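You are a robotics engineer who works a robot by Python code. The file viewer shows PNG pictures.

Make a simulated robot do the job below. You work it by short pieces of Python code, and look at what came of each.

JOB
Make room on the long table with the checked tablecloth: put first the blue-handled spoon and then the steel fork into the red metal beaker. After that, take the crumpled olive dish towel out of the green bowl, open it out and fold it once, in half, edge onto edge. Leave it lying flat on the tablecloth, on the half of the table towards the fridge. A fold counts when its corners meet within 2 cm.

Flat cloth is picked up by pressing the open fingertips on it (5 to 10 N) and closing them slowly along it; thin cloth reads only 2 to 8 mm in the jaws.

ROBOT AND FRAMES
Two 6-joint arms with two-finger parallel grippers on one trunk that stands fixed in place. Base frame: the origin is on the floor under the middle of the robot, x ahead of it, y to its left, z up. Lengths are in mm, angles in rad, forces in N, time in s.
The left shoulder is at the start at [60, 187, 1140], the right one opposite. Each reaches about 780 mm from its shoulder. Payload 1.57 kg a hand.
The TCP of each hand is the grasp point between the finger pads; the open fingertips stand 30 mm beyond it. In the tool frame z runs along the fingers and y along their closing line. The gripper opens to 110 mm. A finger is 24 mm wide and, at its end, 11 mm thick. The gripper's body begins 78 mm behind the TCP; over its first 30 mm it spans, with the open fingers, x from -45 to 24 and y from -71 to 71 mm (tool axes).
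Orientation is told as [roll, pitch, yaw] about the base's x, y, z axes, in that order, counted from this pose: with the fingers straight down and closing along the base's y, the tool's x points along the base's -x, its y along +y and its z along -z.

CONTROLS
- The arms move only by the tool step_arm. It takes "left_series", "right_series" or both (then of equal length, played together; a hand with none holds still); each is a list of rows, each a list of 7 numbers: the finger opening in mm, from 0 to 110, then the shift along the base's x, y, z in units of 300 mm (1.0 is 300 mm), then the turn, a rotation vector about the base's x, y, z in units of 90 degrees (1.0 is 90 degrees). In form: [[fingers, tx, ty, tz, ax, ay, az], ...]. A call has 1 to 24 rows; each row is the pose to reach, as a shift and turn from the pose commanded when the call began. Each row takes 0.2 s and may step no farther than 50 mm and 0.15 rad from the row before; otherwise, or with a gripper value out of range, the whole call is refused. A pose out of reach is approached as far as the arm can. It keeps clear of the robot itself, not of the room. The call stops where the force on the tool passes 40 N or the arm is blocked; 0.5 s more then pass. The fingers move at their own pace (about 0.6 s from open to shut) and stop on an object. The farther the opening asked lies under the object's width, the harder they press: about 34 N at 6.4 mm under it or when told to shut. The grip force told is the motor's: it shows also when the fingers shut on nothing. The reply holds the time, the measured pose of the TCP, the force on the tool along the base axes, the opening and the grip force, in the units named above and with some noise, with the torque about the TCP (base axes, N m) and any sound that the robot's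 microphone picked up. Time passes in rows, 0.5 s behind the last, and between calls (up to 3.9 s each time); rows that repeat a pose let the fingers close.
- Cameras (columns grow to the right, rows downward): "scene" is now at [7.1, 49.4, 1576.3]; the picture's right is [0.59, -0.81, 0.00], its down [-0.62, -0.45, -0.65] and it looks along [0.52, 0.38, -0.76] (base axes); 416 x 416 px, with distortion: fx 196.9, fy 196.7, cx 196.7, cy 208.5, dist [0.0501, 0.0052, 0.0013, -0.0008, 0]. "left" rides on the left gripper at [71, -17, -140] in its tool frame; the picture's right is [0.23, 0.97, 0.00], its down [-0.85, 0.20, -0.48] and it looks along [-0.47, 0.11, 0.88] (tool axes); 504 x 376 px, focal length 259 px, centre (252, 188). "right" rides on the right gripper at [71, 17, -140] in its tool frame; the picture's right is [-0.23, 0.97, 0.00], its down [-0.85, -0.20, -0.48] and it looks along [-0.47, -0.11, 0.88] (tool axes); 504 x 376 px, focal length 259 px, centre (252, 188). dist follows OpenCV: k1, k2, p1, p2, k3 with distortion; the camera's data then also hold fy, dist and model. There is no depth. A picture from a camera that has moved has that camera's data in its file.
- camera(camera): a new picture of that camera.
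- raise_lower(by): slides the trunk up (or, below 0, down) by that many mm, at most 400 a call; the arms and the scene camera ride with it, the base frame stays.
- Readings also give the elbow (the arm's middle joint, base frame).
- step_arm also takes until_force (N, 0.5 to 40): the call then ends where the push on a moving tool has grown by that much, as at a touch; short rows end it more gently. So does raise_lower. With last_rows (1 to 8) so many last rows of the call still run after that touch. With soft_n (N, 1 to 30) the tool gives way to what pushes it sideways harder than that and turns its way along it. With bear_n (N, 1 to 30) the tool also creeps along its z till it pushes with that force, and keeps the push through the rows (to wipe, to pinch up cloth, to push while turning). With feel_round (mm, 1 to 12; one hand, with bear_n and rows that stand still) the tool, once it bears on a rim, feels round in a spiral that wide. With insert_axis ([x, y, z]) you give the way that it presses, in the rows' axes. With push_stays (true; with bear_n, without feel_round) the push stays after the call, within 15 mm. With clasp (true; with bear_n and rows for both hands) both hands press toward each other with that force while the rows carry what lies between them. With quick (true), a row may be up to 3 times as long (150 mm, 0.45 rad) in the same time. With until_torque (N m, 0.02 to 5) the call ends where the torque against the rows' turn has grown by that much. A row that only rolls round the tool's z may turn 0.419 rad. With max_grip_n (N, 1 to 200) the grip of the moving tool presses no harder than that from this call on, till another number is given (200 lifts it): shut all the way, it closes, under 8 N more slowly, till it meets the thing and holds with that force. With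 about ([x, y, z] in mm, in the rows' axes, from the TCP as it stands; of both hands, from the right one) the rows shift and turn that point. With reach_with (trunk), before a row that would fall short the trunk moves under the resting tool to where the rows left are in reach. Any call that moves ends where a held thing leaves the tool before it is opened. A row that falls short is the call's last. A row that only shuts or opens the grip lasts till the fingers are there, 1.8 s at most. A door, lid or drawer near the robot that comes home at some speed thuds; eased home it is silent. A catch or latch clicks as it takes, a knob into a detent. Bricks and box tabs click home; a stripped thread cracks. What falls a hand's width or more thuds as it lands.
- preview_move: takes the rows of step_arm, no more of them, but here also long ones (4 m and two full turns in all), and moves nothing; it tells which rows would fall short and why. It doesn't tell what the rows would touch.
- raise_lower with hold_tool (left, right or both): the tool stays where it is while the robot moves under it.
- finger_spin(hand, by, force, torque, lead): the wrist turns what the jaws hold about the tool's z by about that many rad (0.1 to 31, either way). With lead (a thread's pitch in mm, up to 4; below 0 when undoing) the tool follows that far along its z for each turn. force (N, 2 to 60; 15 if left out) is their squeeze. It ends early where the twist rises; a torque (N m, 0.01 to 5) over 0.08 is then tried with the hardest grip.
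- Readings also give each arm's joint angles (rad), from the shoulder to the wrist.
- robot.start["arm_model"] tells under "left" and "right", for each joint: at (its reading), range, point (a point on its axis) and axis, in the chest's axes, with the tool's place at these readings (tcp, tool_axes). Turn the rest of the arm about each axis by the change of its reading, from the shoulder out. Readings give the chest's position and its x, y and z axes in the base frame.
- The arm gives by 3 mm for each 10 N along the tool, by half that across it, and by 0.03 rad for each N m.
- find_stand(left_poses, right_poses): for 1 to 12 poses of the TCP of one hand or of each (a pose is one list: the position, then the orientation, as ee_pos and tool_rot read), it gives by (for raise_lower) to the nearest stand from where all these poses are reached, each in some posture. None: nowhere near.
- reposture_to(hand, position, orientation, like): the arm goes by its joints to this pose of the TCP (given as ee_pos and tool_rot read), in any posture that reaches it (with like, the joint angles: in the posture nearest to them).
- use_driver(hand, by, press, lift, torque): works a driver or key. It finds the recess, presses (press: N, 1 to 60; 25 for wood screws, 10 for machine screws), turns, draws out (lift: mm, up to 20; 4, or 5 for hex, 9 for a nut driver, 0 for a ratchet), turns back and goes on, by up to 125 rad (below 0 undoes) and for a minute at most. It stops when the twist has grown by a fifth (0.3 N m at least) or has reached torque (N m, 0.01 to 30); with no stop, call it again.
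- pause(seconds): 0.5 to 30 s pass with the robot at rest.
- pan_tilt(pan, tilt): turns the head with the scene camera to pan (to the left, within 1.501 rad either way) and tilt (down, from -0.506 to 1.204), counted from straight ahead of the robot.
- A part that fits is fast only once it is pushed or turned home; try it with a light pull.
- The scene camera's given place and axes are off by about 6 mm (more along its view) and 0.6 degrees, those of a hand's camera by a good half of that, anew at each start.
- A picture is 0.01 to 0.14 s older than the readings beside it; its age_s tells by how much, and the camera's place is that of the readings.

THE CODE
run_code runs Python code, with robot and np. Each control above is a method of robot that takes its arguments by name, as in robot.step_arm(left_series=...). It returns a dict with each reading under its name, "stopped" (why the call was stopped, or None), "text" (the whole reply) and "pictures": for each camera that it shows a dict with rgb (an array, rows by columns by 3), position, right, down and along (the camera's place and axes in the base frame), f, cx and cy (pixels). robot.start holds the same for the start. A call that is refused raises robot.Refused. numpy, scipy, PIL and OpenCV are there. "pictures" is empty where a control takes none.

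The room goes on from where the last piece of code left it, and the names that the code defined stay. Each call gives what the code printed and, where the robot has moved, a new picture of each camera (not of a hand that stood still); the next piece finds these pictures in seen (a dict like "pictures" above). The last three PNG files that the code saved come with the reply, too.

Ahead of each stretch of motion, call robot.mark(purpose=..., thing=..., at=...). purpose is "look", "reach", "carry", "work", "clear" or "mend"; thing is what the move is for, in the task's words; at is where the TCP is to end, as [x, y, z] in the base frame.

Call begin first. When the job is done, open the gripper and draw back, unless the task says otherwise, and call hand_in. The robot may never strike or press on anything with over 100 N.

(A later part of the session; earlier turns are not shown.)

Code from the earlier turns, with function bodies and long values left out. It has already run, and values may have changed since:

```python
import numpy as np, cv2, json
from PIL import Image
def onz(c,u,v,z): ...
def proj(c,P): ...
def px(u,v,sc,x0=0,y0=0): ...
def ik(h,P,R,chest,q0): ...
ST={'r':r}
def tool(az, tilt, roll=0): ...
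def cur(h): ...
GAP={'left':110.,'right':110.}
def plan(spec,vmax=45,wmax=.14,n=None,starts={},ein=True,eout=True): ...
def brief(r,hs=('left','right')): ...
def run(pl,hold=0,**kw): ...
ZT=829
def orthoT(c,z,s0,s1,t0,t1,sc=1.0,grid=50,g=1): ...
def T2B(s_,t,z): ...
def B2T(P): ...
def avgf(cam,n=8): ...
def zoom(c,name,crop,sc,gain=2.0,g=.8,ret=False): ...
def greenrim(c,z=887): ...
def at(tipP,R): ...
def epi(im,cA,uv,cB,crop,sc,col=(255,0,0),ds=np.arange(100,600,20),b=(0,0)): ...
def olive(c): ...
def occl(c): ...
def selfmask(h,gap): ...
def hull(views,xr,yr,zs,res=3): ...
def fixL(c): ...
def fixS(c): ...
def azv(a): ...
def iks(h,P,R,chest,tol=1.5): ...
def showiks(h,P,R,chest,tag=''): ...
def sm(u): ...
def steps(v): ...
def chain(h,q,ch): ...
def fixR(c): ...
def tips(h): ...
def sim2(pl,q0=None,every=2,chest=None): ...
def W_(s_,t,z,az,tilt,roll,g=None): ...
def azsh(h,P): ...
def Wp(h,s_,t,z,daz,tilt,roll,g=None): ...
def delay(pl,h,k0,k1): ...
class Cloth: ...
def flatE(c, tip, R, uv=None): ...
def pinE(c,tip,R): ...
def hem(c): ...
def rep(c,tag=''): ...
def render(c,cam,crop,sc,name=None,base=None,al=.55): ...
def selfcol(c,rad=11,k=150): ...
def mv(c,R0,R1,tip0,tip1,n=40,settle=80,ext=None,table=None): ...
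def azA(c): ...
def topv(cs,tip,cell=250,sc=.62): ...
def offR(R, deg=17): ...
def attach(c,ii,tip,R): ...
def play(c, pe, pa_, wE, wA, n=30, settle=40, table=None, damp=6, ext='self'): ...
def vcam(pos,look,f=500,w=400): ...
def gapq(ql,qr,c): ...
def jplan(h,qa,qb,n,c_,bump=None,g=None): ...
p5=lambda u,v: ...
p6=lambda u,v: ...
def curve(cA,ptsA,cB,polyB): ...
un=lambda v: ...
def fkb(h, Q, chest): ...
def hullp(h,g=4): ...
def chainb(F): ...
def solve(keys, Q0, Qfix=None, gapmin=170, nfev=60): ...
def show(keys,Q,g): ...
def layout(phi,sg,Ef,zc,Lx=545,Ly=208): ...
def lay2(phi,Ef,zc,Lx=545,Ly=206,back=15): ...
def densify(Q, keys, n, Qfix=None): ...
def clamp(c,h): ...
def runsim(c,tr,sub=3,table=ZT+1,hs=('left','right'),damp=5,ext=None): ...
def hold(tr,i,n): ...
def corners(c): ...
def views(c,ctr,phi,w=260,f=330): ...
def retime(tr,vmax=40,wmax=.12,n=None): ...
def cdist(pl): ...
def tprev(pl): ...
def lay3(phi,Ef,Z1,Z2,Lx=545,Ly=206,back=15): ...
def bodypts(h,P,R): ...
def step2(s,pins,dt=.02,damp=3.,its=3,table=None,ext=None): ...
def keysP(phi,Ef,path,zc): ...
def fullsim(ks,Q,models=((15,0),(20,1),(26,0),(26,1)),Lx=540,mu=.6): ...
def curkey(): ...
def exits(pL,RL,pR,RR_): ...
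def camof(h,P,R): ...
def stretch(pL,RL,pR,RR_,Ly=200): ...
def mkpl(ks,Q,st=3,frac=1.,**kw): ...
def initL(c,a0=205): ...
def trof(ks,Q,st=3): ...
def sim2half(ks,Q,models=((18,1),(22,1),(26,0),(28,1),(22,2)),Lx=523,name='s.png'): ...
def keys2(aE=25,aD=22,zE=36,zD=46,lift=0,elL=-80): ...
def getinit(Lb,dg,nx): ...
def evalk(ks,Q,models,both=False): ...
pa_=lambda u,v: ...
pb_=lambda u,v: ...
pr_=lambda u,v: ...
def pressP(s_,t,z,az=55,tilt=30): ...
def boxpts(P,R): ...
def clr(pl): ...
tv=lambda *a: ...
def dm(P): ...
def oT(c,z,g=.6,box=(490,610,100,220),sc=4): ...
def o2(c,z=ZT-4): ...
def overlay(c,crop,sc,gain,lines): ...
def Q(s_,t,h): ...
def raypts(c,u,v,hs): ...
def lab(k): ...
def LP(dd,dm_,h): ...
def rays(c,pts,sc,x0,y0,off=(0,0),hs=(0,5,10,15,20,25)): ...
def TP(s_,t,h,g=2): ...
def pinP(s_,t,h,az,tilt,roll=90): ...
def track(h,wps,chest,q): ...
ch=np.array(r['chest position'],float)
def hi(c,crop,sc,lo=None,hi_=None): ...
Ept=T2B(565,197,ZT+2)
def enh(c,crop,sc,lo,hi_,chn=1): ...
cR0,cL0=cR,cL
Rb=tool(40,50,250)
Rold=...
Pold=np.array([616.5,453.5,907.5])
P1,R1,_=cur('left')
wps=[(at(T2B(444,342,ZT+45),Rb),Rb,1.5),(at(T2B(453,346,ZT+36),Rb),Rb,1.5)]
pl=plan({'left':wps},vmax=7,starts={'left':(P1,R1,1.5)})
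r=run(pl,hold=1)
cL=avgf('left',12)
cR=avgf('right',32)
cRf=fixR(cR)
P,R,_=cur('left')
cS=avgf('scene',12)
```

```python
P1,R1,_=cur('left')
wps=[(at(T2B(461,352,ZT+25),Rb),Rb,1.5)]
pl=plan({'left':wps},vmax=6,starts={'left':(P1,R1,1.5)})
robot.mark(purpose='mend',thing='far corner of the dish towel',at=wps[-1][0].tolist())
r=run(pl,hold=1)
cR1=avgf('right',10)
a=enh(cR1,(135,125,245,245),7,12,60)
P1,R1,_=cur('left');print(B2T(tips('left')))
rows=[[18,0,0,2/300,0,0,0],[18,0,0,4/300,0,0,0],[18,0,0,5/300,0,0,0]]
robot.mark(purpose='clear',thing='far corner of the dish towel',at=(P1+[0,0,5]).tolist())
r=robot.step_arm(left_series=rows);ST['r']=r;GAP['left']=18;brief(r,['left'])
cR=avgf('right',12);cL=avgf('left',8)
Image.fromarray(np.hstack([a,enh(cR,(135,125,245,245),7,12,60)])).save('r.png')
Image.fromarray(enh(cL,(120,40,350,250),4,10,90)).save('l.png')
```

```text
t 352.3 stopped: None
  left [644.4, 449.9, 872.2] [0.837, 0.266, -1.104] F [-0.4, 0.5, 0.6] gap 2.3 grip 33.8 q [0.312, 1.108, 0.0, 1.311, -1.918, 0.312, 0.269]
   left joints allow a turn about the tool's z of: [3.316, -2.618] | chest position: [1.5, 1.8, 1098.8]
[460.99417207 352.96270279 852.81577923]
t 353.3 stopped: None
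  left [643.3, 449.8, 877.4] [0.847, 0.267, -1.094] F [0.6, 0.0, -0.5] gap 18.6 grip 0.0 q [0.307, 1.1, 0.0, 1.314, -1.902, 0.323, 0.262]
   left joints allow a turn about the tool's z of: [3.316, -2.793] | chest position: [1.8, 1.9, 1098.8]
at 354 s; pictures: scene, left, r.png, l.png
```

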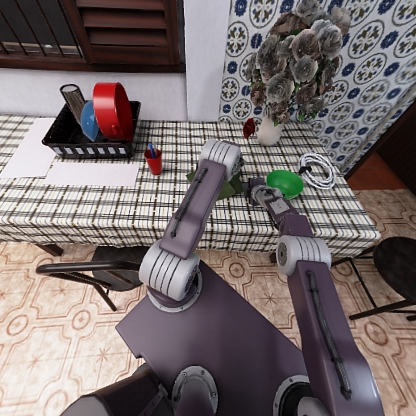

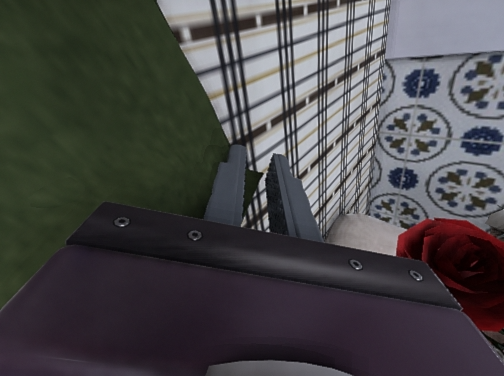

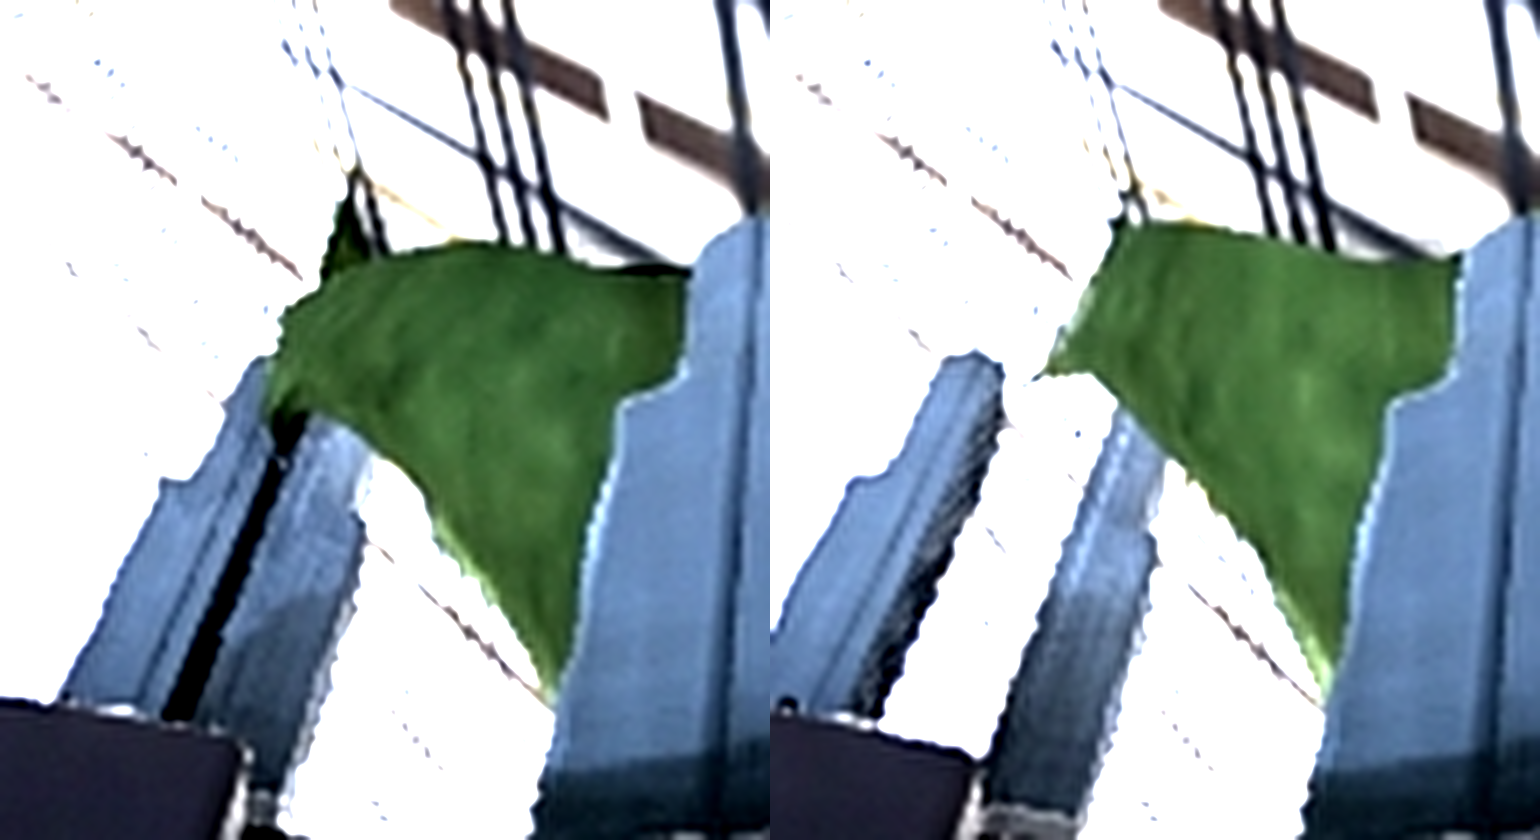

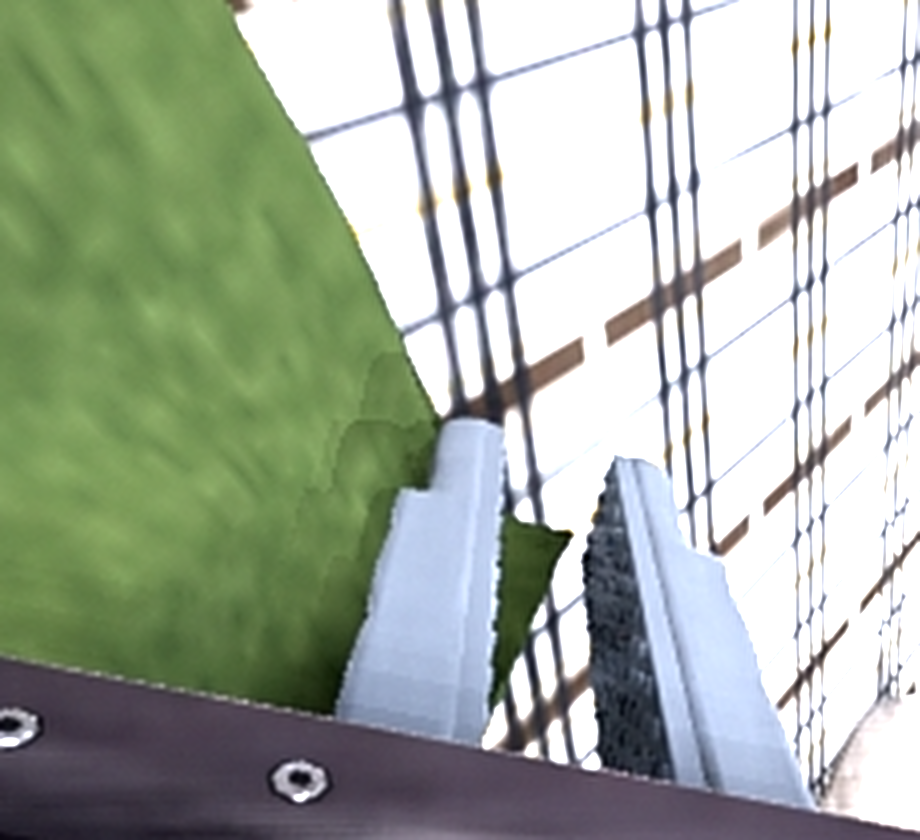

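```python
def tri(obs):
    A=np.zeros((3,3));b=np.zeros(3);ds=[]
    for c,u,v in obs:
        o=np.array(c['position'],float);dd=onz(c,u,v,ZT)-o;dd/=np.linalg.norm(dd)
        M=np.eye(3)-np.outer(dd,dd);A+=M;b+=M@o;ds.append((o,M))
    p=np.linalg.solve(A,b);return p,[float(np.linalg.norm(M@(p-o)).round(1)) for o,M in ds]
cRf=fixR(cR);cLf=fixL(cL)
p,res=tri([(cRf,*px(263,379,7,135,125)),(cLf,*px(573,535,4,120,40))]);print(B2T(p)-[0,0,ZT],res)
rays(cRf,dict(D=(263,379),b1=(320,290),b2=(350,225),b3=(450,228),b4=(540,250),b5=(640,262),C=(352,195)),7,135,125,off=(3,-2),hs=(0,5,10,15,20,25,30,35))
Image.fromarray(enh(cR,(155,135,235,200),12,8,50)).save('r.png')
```

```text
[468.3645841  356.30008281  30.70893888] [2.3, 2.3]
D [(390, 476), (402, 457), (414, 439), (427, 420), (439, 401), (451, 383), (463, 364), (476, 345)]
b1 [(447, 411), (457, 395), (466, 379), (476, 364), (485, 348), (495, 333), (504, 317), (514, 302)]
b2 [(475, 381), (484, 367), (492, 353), (500, 339), (508, 325), (516, 310), (525, 296), (533, 282)]
b3 [(495, 334), (502, 322), (509, 310), (516, 298), (524, 286), (531, 274), (538, 263), (546, 251)]
b4 [(504, 302), (511, 292), (518, 281), (525, 271), (532, 260), (538, 250), (545, 239), (552, 229)]
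b5 [(515, 272), (522, 263), (528, 254), (534, 245), (541, 236), (547, 227), (553, 218), (560, 209)]
C [(484, 376), (492, 362), (500, 348), (508, 334), (515, 320), (523, 306), (531, 292), (539, 278)]
at 354 s; pictures: r.png
```

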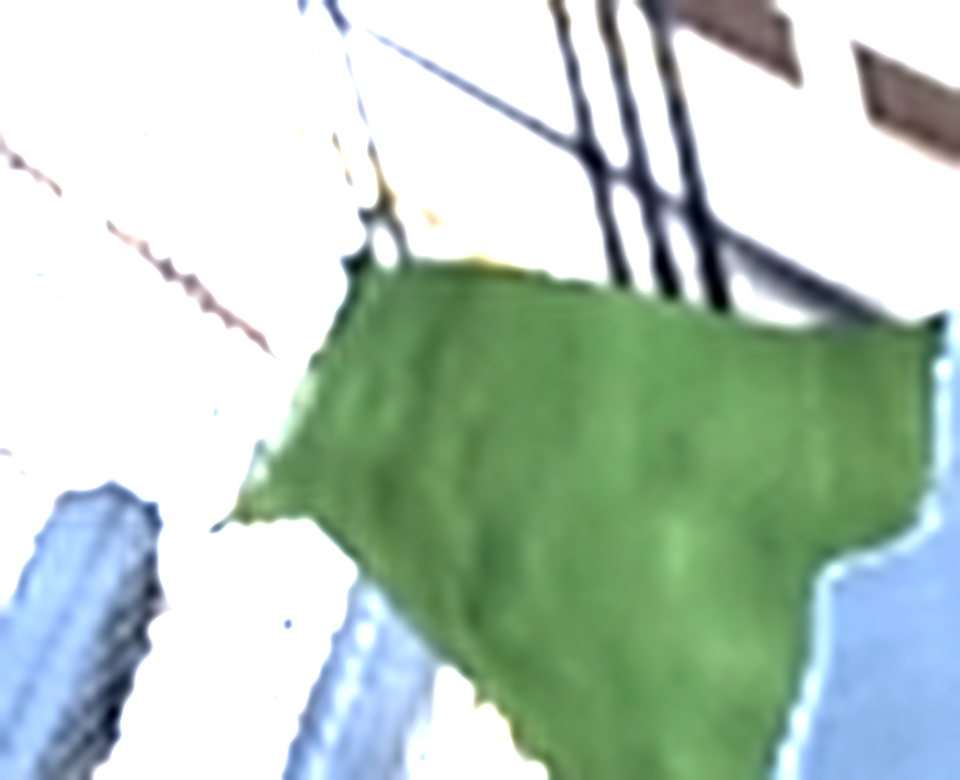

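```python
P1,R1,_=cur('left')
Rc=tool(48,46,215)
wps=[(at(T2B(452,340,ZT+48),Rb),Rb,18),(at(T2B(440,318,ZT+75),Rc),Rc,18)]
pl=plan({'left':wps},vmax=18,wmax=.12,starts={'left':(P1,R1,18)})
print(tprev(pl));sim2(pl,every=3)
robot.mark(purpose='clear',thing='far corner of the dish towel',at=wps[-1][0].tolist())
r=run(pl,hold=1)
cR=avgf('right',16);cL=avgf('left',10)
Image.fromarray(enh(cR,(145,125,245,235),8,8,55)).save('r.png')
zoom(cL,'l.png',(0,0,504,376),2,gain=1.8)
```

```text
every row is in reach
0 L [460. 352. 858.] [ 0.31  1.1   1.32 -1.93  0.32  0.29] 0 | R [545. 210. 844.] [-0.66  1.45  0.63 -2.18 -0.26  0.46] 0 | sep 166 gap 146
3 L [446. 329. 892.] [ 0.32  0.95  1.48 -1.81  0.32  0.  ] 0 | R [545. 210. 844.] [-0.66  1.45  0.63 -2.18 -0.26  0.46] 0 | sep 162 gap 165
6 L [440. 318. 904.] [ 0.29  0.91  1.47 -1.47  0.38 -0.63] 0 | R [545. 210. 844.] [-0.66  1.45  0.63 -2.18 -0.26  0.46] 0 | sep 163 gap 169
7 L [440. 318. 904.] [ 0.28  0.91  1.46 -1.44  0.39 -0.7 ] 0 | R [545. 210. 844.] [-0.66  1.45  0.63 -2.18 -0.26  0.46] 0 | sep 162 gap 169
t 355.3 stopped: None
  left [608.7, 440.1, 924.7] [0.53, 0.63, -1.517] F [-0.5, 0.2, 0.2] gap 18.6 grip 0.1 q [0.279, 0.902, 0.0, 1.452, -1.408, 0.396, -0.726]
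   left joints allow a turn about the tool's z of: [2.269, -3.665] | chest position: [1.7, 1.8, 1098.8]
at 355 s; pictures: scene, left, r.png, l.png
```

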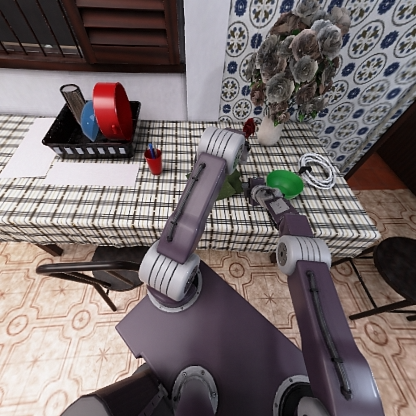

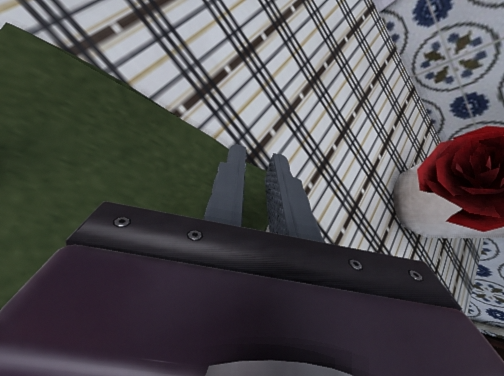

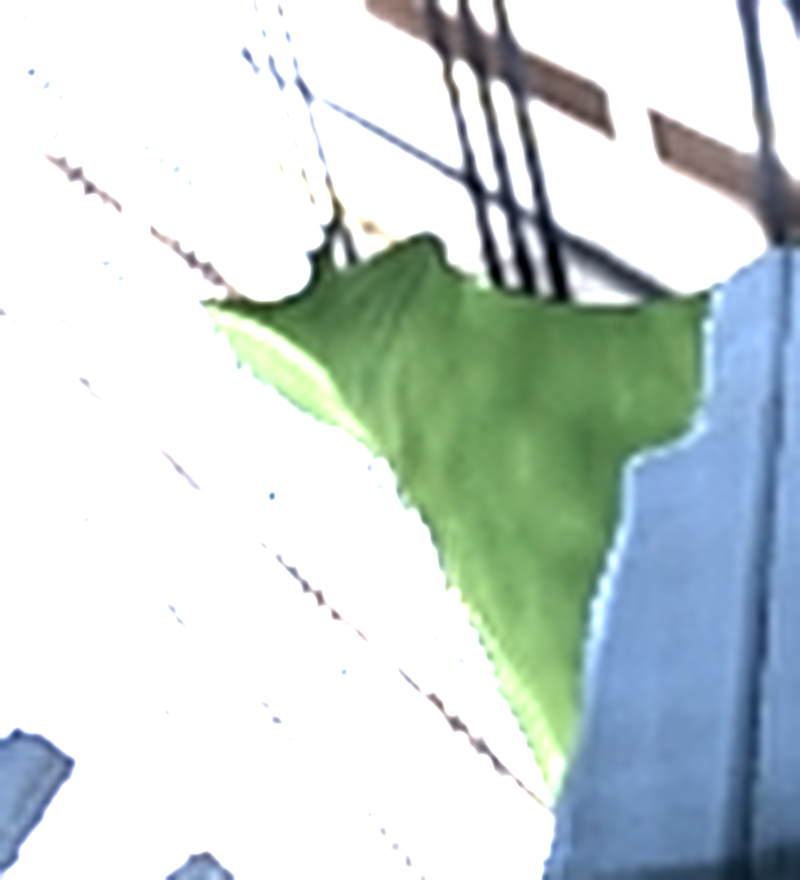

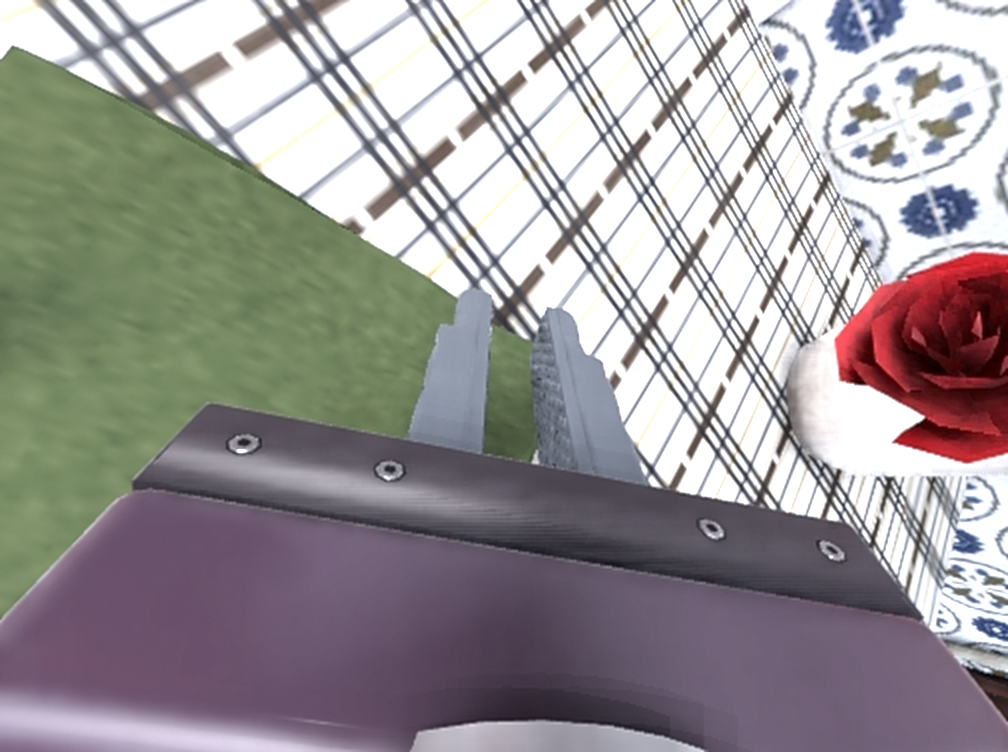

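```python
cR=avgf('right',24);cL=avgf('left',16)
cRf=fixR(cR);cLf=fixL(cL)
rays(cRf,dict(D=(205,303),b1=(280,300),C=(335,212),b2=(350,265),b3=(432,235),b4=(500,290),b5=(640,305),f1=(380,455),f2=(450,590)),8,145,125,off=(3,-2),hs=(0,5,10,15,20,25,30,35))
Image.fromarray(enh(cR,(160,140,230,200),14,8,60)).save('r.png')
Image.fromarray(orthoT(cLf,ZT+4,220,560,150,420,3,50,.6)).save('l.png')
uu,vv=px(205,303,8,145,125)
for h in(15,20,25,30,35): print(h,(proj(cLf,onz(cRf,uu,vv,ZT-4+h)[None])[0]*2).round())
```

```text
D [(434, 455), (444, 437), (454, 419), (464, 402), (474, 384), (485, 366), (495, 349), (505, 331)]
b1 [(455, 408), (464, 393), (473, 377), (483, 362), (492, 346), (501, 331), (510, 315), (519, 300)]
C [(489, 368), (497, 355), (504, 341), (512, 328), (519, 314), (527, 301), (535, 287), (542, 273)]
b2 [(479, 368), (487, 355), (495, 341), (503, 328), (511, 314), (519, 300), (528, 287), (536, 273)]
b3 [(500, 332), (507, 321), (514, 309), (521, 297), (528, 285), (535, 273), (542, 261), (549, 249)]
b4 [(498, 314), (506, 303), (513, 292), (520, 281), (527, 270), (534, 259), (541, 248), (548, 237)]
b5 [(513, 274), (520, 265), (526, 256), (533, 247), (539, 238), (545, 229), (552, 220), (558, 211)]
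f1 [(435, 380), (445, 366), (455, 351), (465, 337), (475, 323), (485, 309), (496, 295), (506, 281)]
f2 [(413, 364), (424, 350), (435, 337), (446, 324), (457, 310), (469, 297), (480, 284), (491, 270)]
15 [563. 282.]
20 [561. 314.]
25 [558. 348.]
30 [556. 385.]
35 [553. 425.]
at 355 s; pictures: r.png, l.png
```

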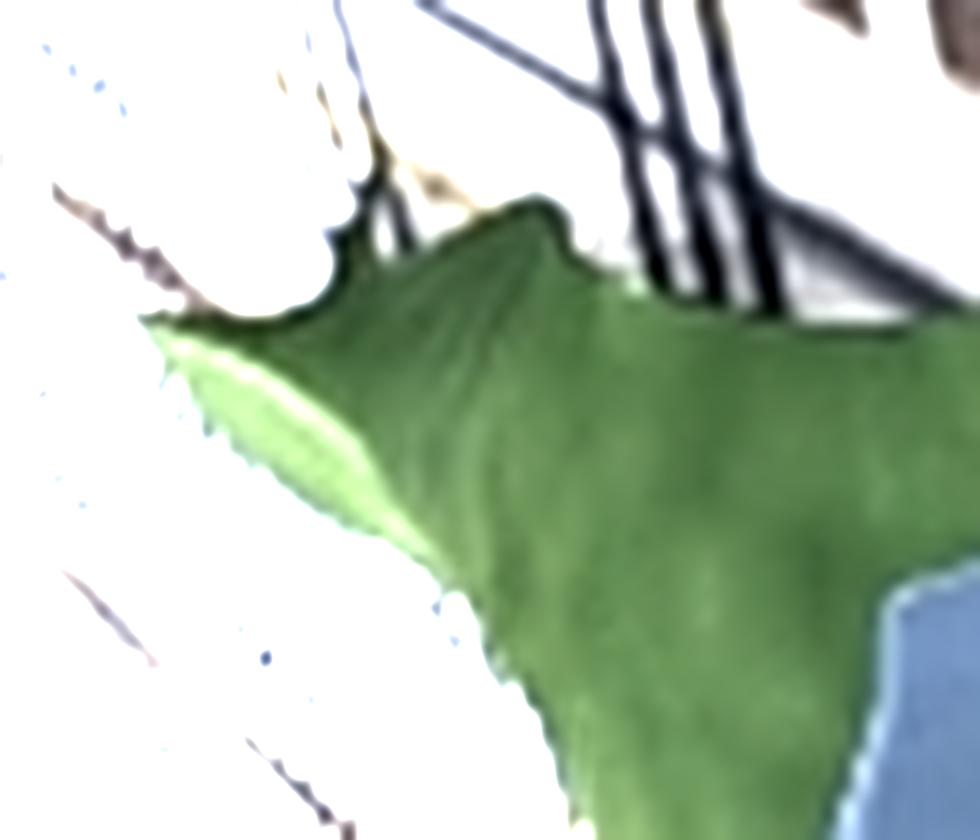

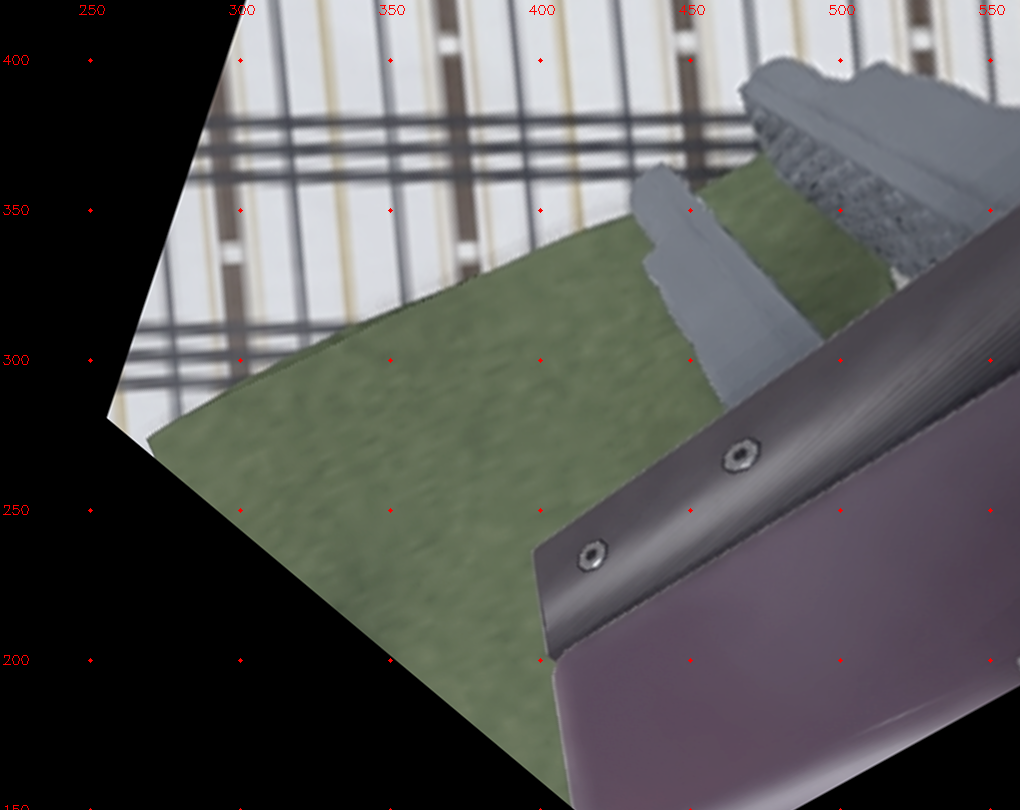

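```python
cS=avgf('scene',16)
Image.fromarray(orthoT(fixS(cS),ZT+4,200,650,50,430,2,50,.8)).save('s.png')
a=np.hstack([enh(cR0,(170,143,215,195),12,4,45),enh(cR1,(170,143,215,195),12,4,45),enh(cR,(170,143,215,195),12,4,45)])
Image.fromarray(a).save('r.png')
Image.fromarray(enh(cR,(0,100,504,290),2,8,110)).save('r2.png')
```

```text
at 355 s; pictures: s.png, r.png, r2.png
```

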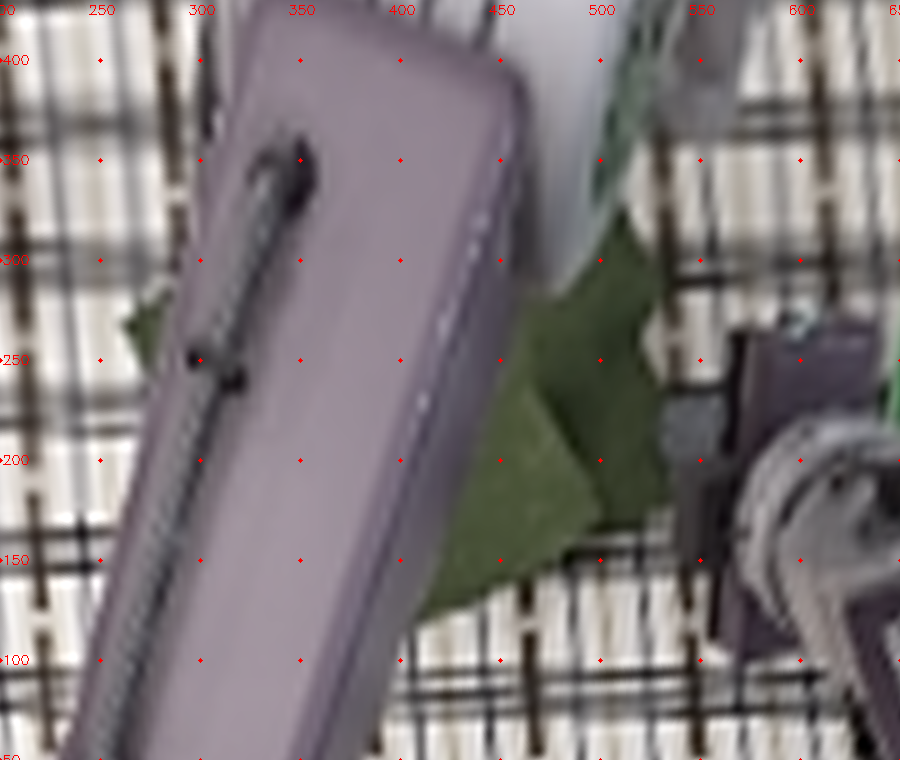

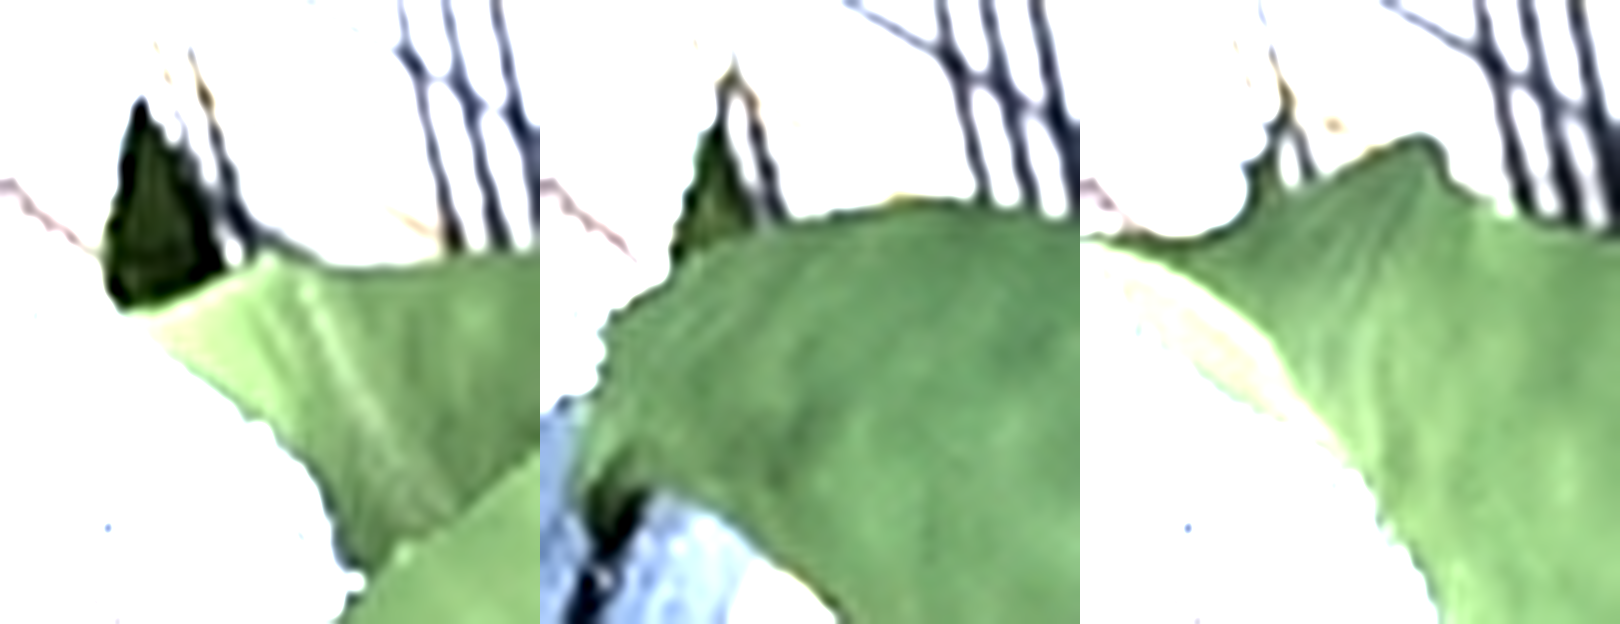

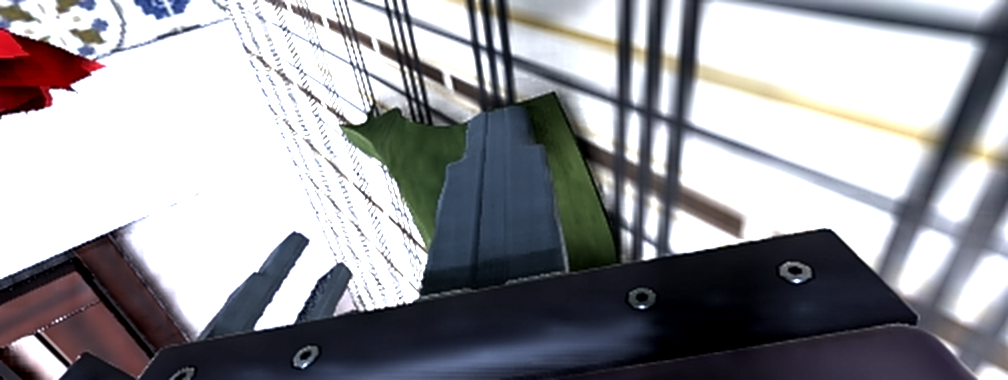

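```python
P1,R1,_=cur('left')
for az,tl in((62,5),(62,15),(62,25)):
    Rp=tool(az,tl,180)
    Rm=tool(56,32,195)
    wps=[(at(T2B(400,235,ZT+95),Rm),Rm,35),(at(T2B(352,128,ZT+75),Rp),Rp,50)]
    pl=plan({'left':wps},vmax=40,wmax=.13,starts={'left':(P1,R1,18)})
    print(az,tl,len(pl['left'][0]),tprev(pl));q=sim2(pl,every=4)
    print(ik('left',at(T2B(345,118,ZT+4),Rp),Rp,ch,q['left']))
    c=camof('left',*wps[-1][:2]);print('cam',B2T(c['position']).round(),proj(c,np.array([T2B(*p,ZT+5) for p in((335,92),(480,200),(500,165),(560,195),(490,367),(273,272))])).round().tolist())
```

```text
62 5 10 every row is in reach
0 L [442. 318. 904.] [ 0.28  0.91  1.44 -1.4   0.4  -0.73] 0 | R [545. 210. 842.] [-0.66  1.45  0.63 -2.18 -0.26  0.46] 0 | sep 161 gap 168
4 L [398. 232. 924.] [ 0.32  0.66  1.66 -0.74  0.48 -1.63] 0 | R [545. 210. 842.] [-0.66  1.45  0.63 -2.18 -0.26  0.46] 0 | sep 169 gap 189
8 L [356. 136. 908.] [ 0.5   0.59  1.71 -0.09  0.74 -2.48] 0 | R [545. 210. 842.] [-0.66  1.45  0.63 -2.18 -0.26  0.46] 0 | sep 214 gap 224
9 L [352. 128. 904.] [ 0.51  0.59  1.71 -0.07  0.77 -2.53] 0 | R [545. 210. 842.] [-0.66  1.45  0.63 -2.18 -0.26  0.46] 0 | sep 219 gap 226
(array([ 0.5256224 ,  0.72670778,  0.        ,  1.80459293, -0.08883814,
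        0.53936194, -2.51060999]), 5.467927622219618e-13)
cam [ 315.  174. 1080.] [[216.0, 160.0], [397.0, 154.0], [385.0, 191.0], [444.0, 198.0], [564.0, -5.0], [276.0, -88.0]]
62 15 9 every row is in reach
0 L [442. 318. 904.] [ 0.28  0.91  1.44 -1.4   0.4  -0.73] 0 | R [545. 210. 842.] [-0.66  1.45  0.63 -2.18 -0.26  0.46] 0 | sep 161 gap 168
4 L [400. 236. 924.] [ 0.32  0.67  1.65 -0.78  0.48 -1.58] 0 | R [545. 210. 842.] [-0.66  1.45  0.63 -2.18 -0.26  0.46] 0 | sep 168 gap 188
8 L [352. 128. 904.] [ 0.44  0.51  1.91 -0.31  0.53 -2.25] 0 | R [545. 210. 842.] [-0.66  1.45  0.63 -2.18 -0.26  0.46] 0 | sep 219 gap 219
(array([ 0.45440972,  0.66409132,  0.        ,  2.00148818, -0.53112216,
        0.30365452, -2.01936294]), 1.497891792893812e-08)
cam [ 327.  144. 1087.] [[213.0, 173.0], [390.0, 165.0], [382.0, 202.0], [440.0, 210.0], [518.0, 22.0], [268.0, -46.0]]
62 25 9 every row is in reach
0 L [442. 318. 904.] [ 0.28  0.91  1.44 -1.4   0.4  -0.73] 0 | R [545. 210. 842.] [-0.66  1.45  0.63 -2.18 -0.26  0.46] 0 | sep 161 gap 168
4 L [400. 235. 924.] [ 0.32  0.67  1.65 -0.77  0.48 -1.58] 0 | R [545. 210. 842.] [-0.66  1.45  0.63 -2.18 -0.26  0.46] 0 | sep 169 gap 188
8 L [352. 128. 904.] [ 0.36  0.46  2.09 -0.86  0.38 -1.65] 0 | R [545. 210. 842.] [-0.66  1.45  0.63 -2.18 -0.26  0.46] 0 | sep 219 gap 213
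(array([ 0.37048912,  0.64992114,  0.        ,  2.16317573, -1.60442058,
        0.27913338, -0.87230947]), 1.0956627328845811e-09)
cam [ 339.  115. 1088.] [[210.0, 185.0], [385.0, 176.0], [381.0, 214.0], [439.0, 221.0], [482.0, 48.0], [261.0, -10.0]]
at 355 s; pictures: scene
```

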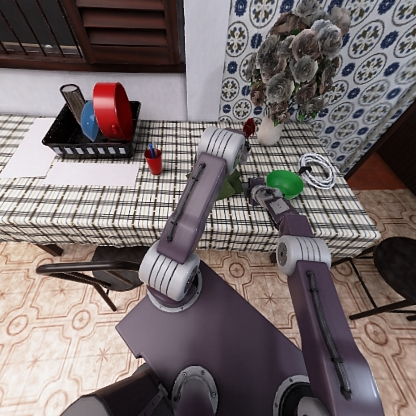

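```python
Rm=tool(57,30,192)
wps=[(at(T2B(398,232,ZT+88),Rm),Rm,45)]
pl=plan({'left':wps},vmax=40,wmax=.13,starts={'left':(P1,R1,18)})
robot.mark(purpose='reach',thing='fold of the dish towel',at=at(T2B(345,118,ZT+5),tool(62,12,180)).tolist())
r=run(pl)
cR=avgf('right',12);cL=avgf('left',16);cLf=fixL(cL);cRf=fixR(cR)
zoom(cL,'l0.png',(0,0,504,300),2,gain=2.0)
Image.fromarray(orthoT(cLf,ZT+2,230,590,120,420,3,50,.6)).save('l.png')
uv=proj(cLf,T2B(485,350,ZT+10)[None])[0].round().astype(int);print(uv,B2T(cL['position']))
Image.fromarray(enh(cL,(uv[0]-60,uv[1]-40,uv[0]+40,uv[1]+70),9,10,70)).save('l2.png')
```

```text
t 356.8 stopped: None
  left [518.8, 424.1, 945.6] [0.122, 0.506, -1.907] F [0.8, -0.4, 0.8] gap 45.4 grip 0.0 q [0.33, 0.677, 0.0, 1.634, -0.682, 0.504, -1.716]
   left joints allow a turn about the tool's z of: [1.222, -4.712] | chest position: [1.3, 1.8, 1098.8]
[363 140] [ 374.9003  197.0574 1099.4   ]
at 357 s; pictures: scene, left, l0.png, l.png, l2.png
```

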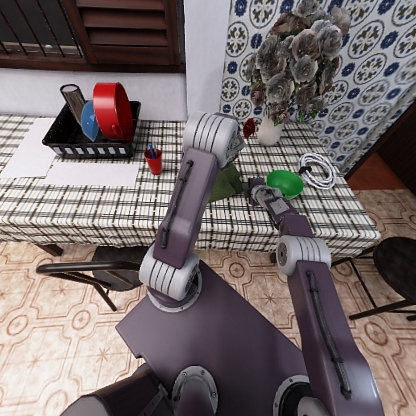

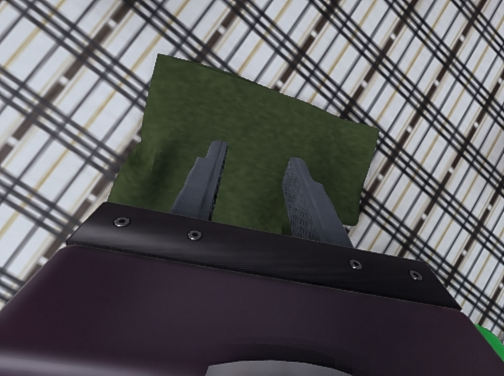

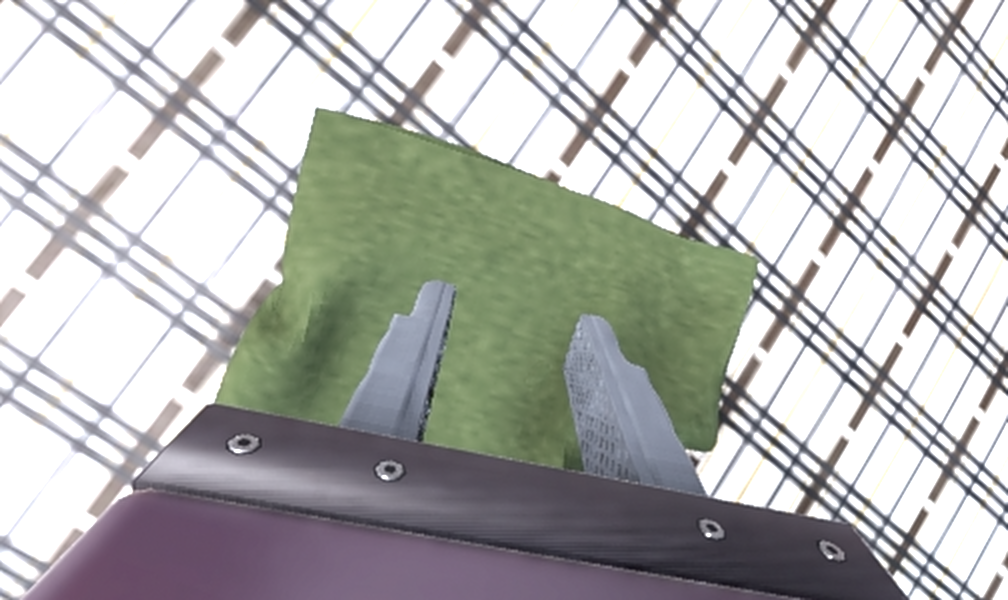

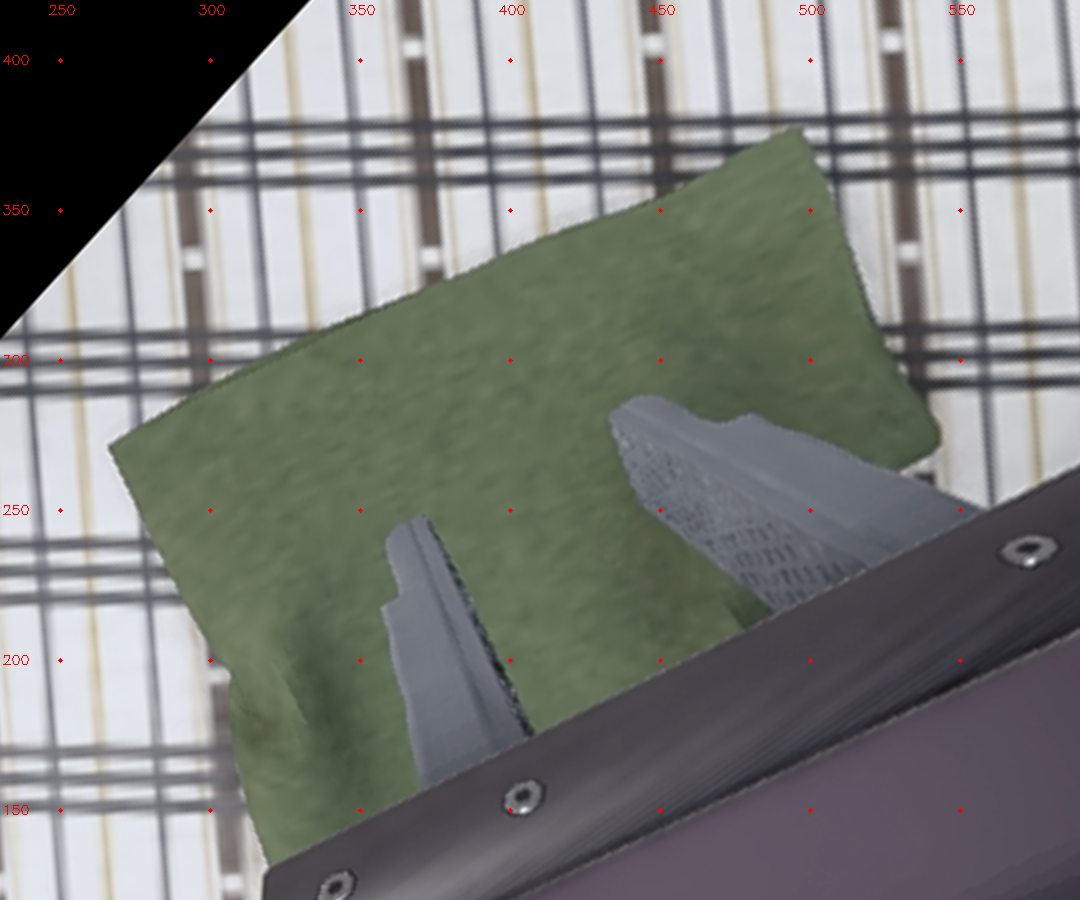

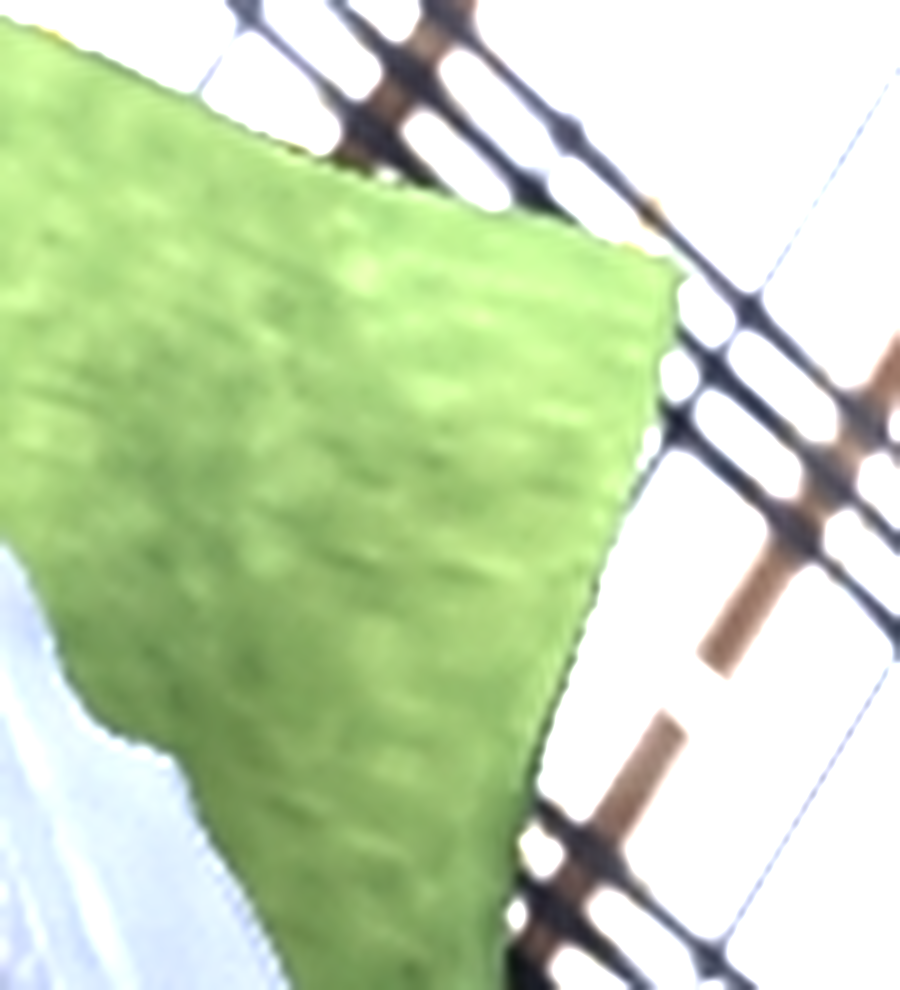

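```python
cLmid=cL
P1,R1,_=cur('left');Rp=tool(62,12,180)
wps=[(at(T2B(345,122,ZT+70),Rp),Rp,45)]
pl=plan({'left':wps},vmax=40,wmax=.13,starts={'left':(P1,R1,45)})
r=run(pl)
cL=avgf('left',16);cLf=fixL(cL);cS=avgf('scene',12)
zoom(cL,'l0.png',(0,0,504,300),2,gain=2.0)
Image.fromarray(orthoT(cLf,ZT+2,230,590,50,400,3,50,.6)).save('l.png')
Image.fromarray(orthoT(fixS(cS),ZT+4,200,650,50,430,2,50,.8)).save('s.png')
print(B2T(cL['position']))
```

```text
t 358.3 stopped: None
  left [409.1, 399.9, 927.1] [-0.001, 0.208, -2.058] F [0.2, 0.5, -0.3] gap 45.4 grip 0.0 q [0.475, 0.518, 0.0, 1.894, -0.225, 0.565, -2.351]
   left joints allow a turn about the tool's z of: [0.524, -5.236] | chest position: [1.2, 1.9, 1098.8]
[ 318.334   148.3405 1080.5   ]
at 358 s; pictures: scene, left, l0.png, l.png, s.png
```

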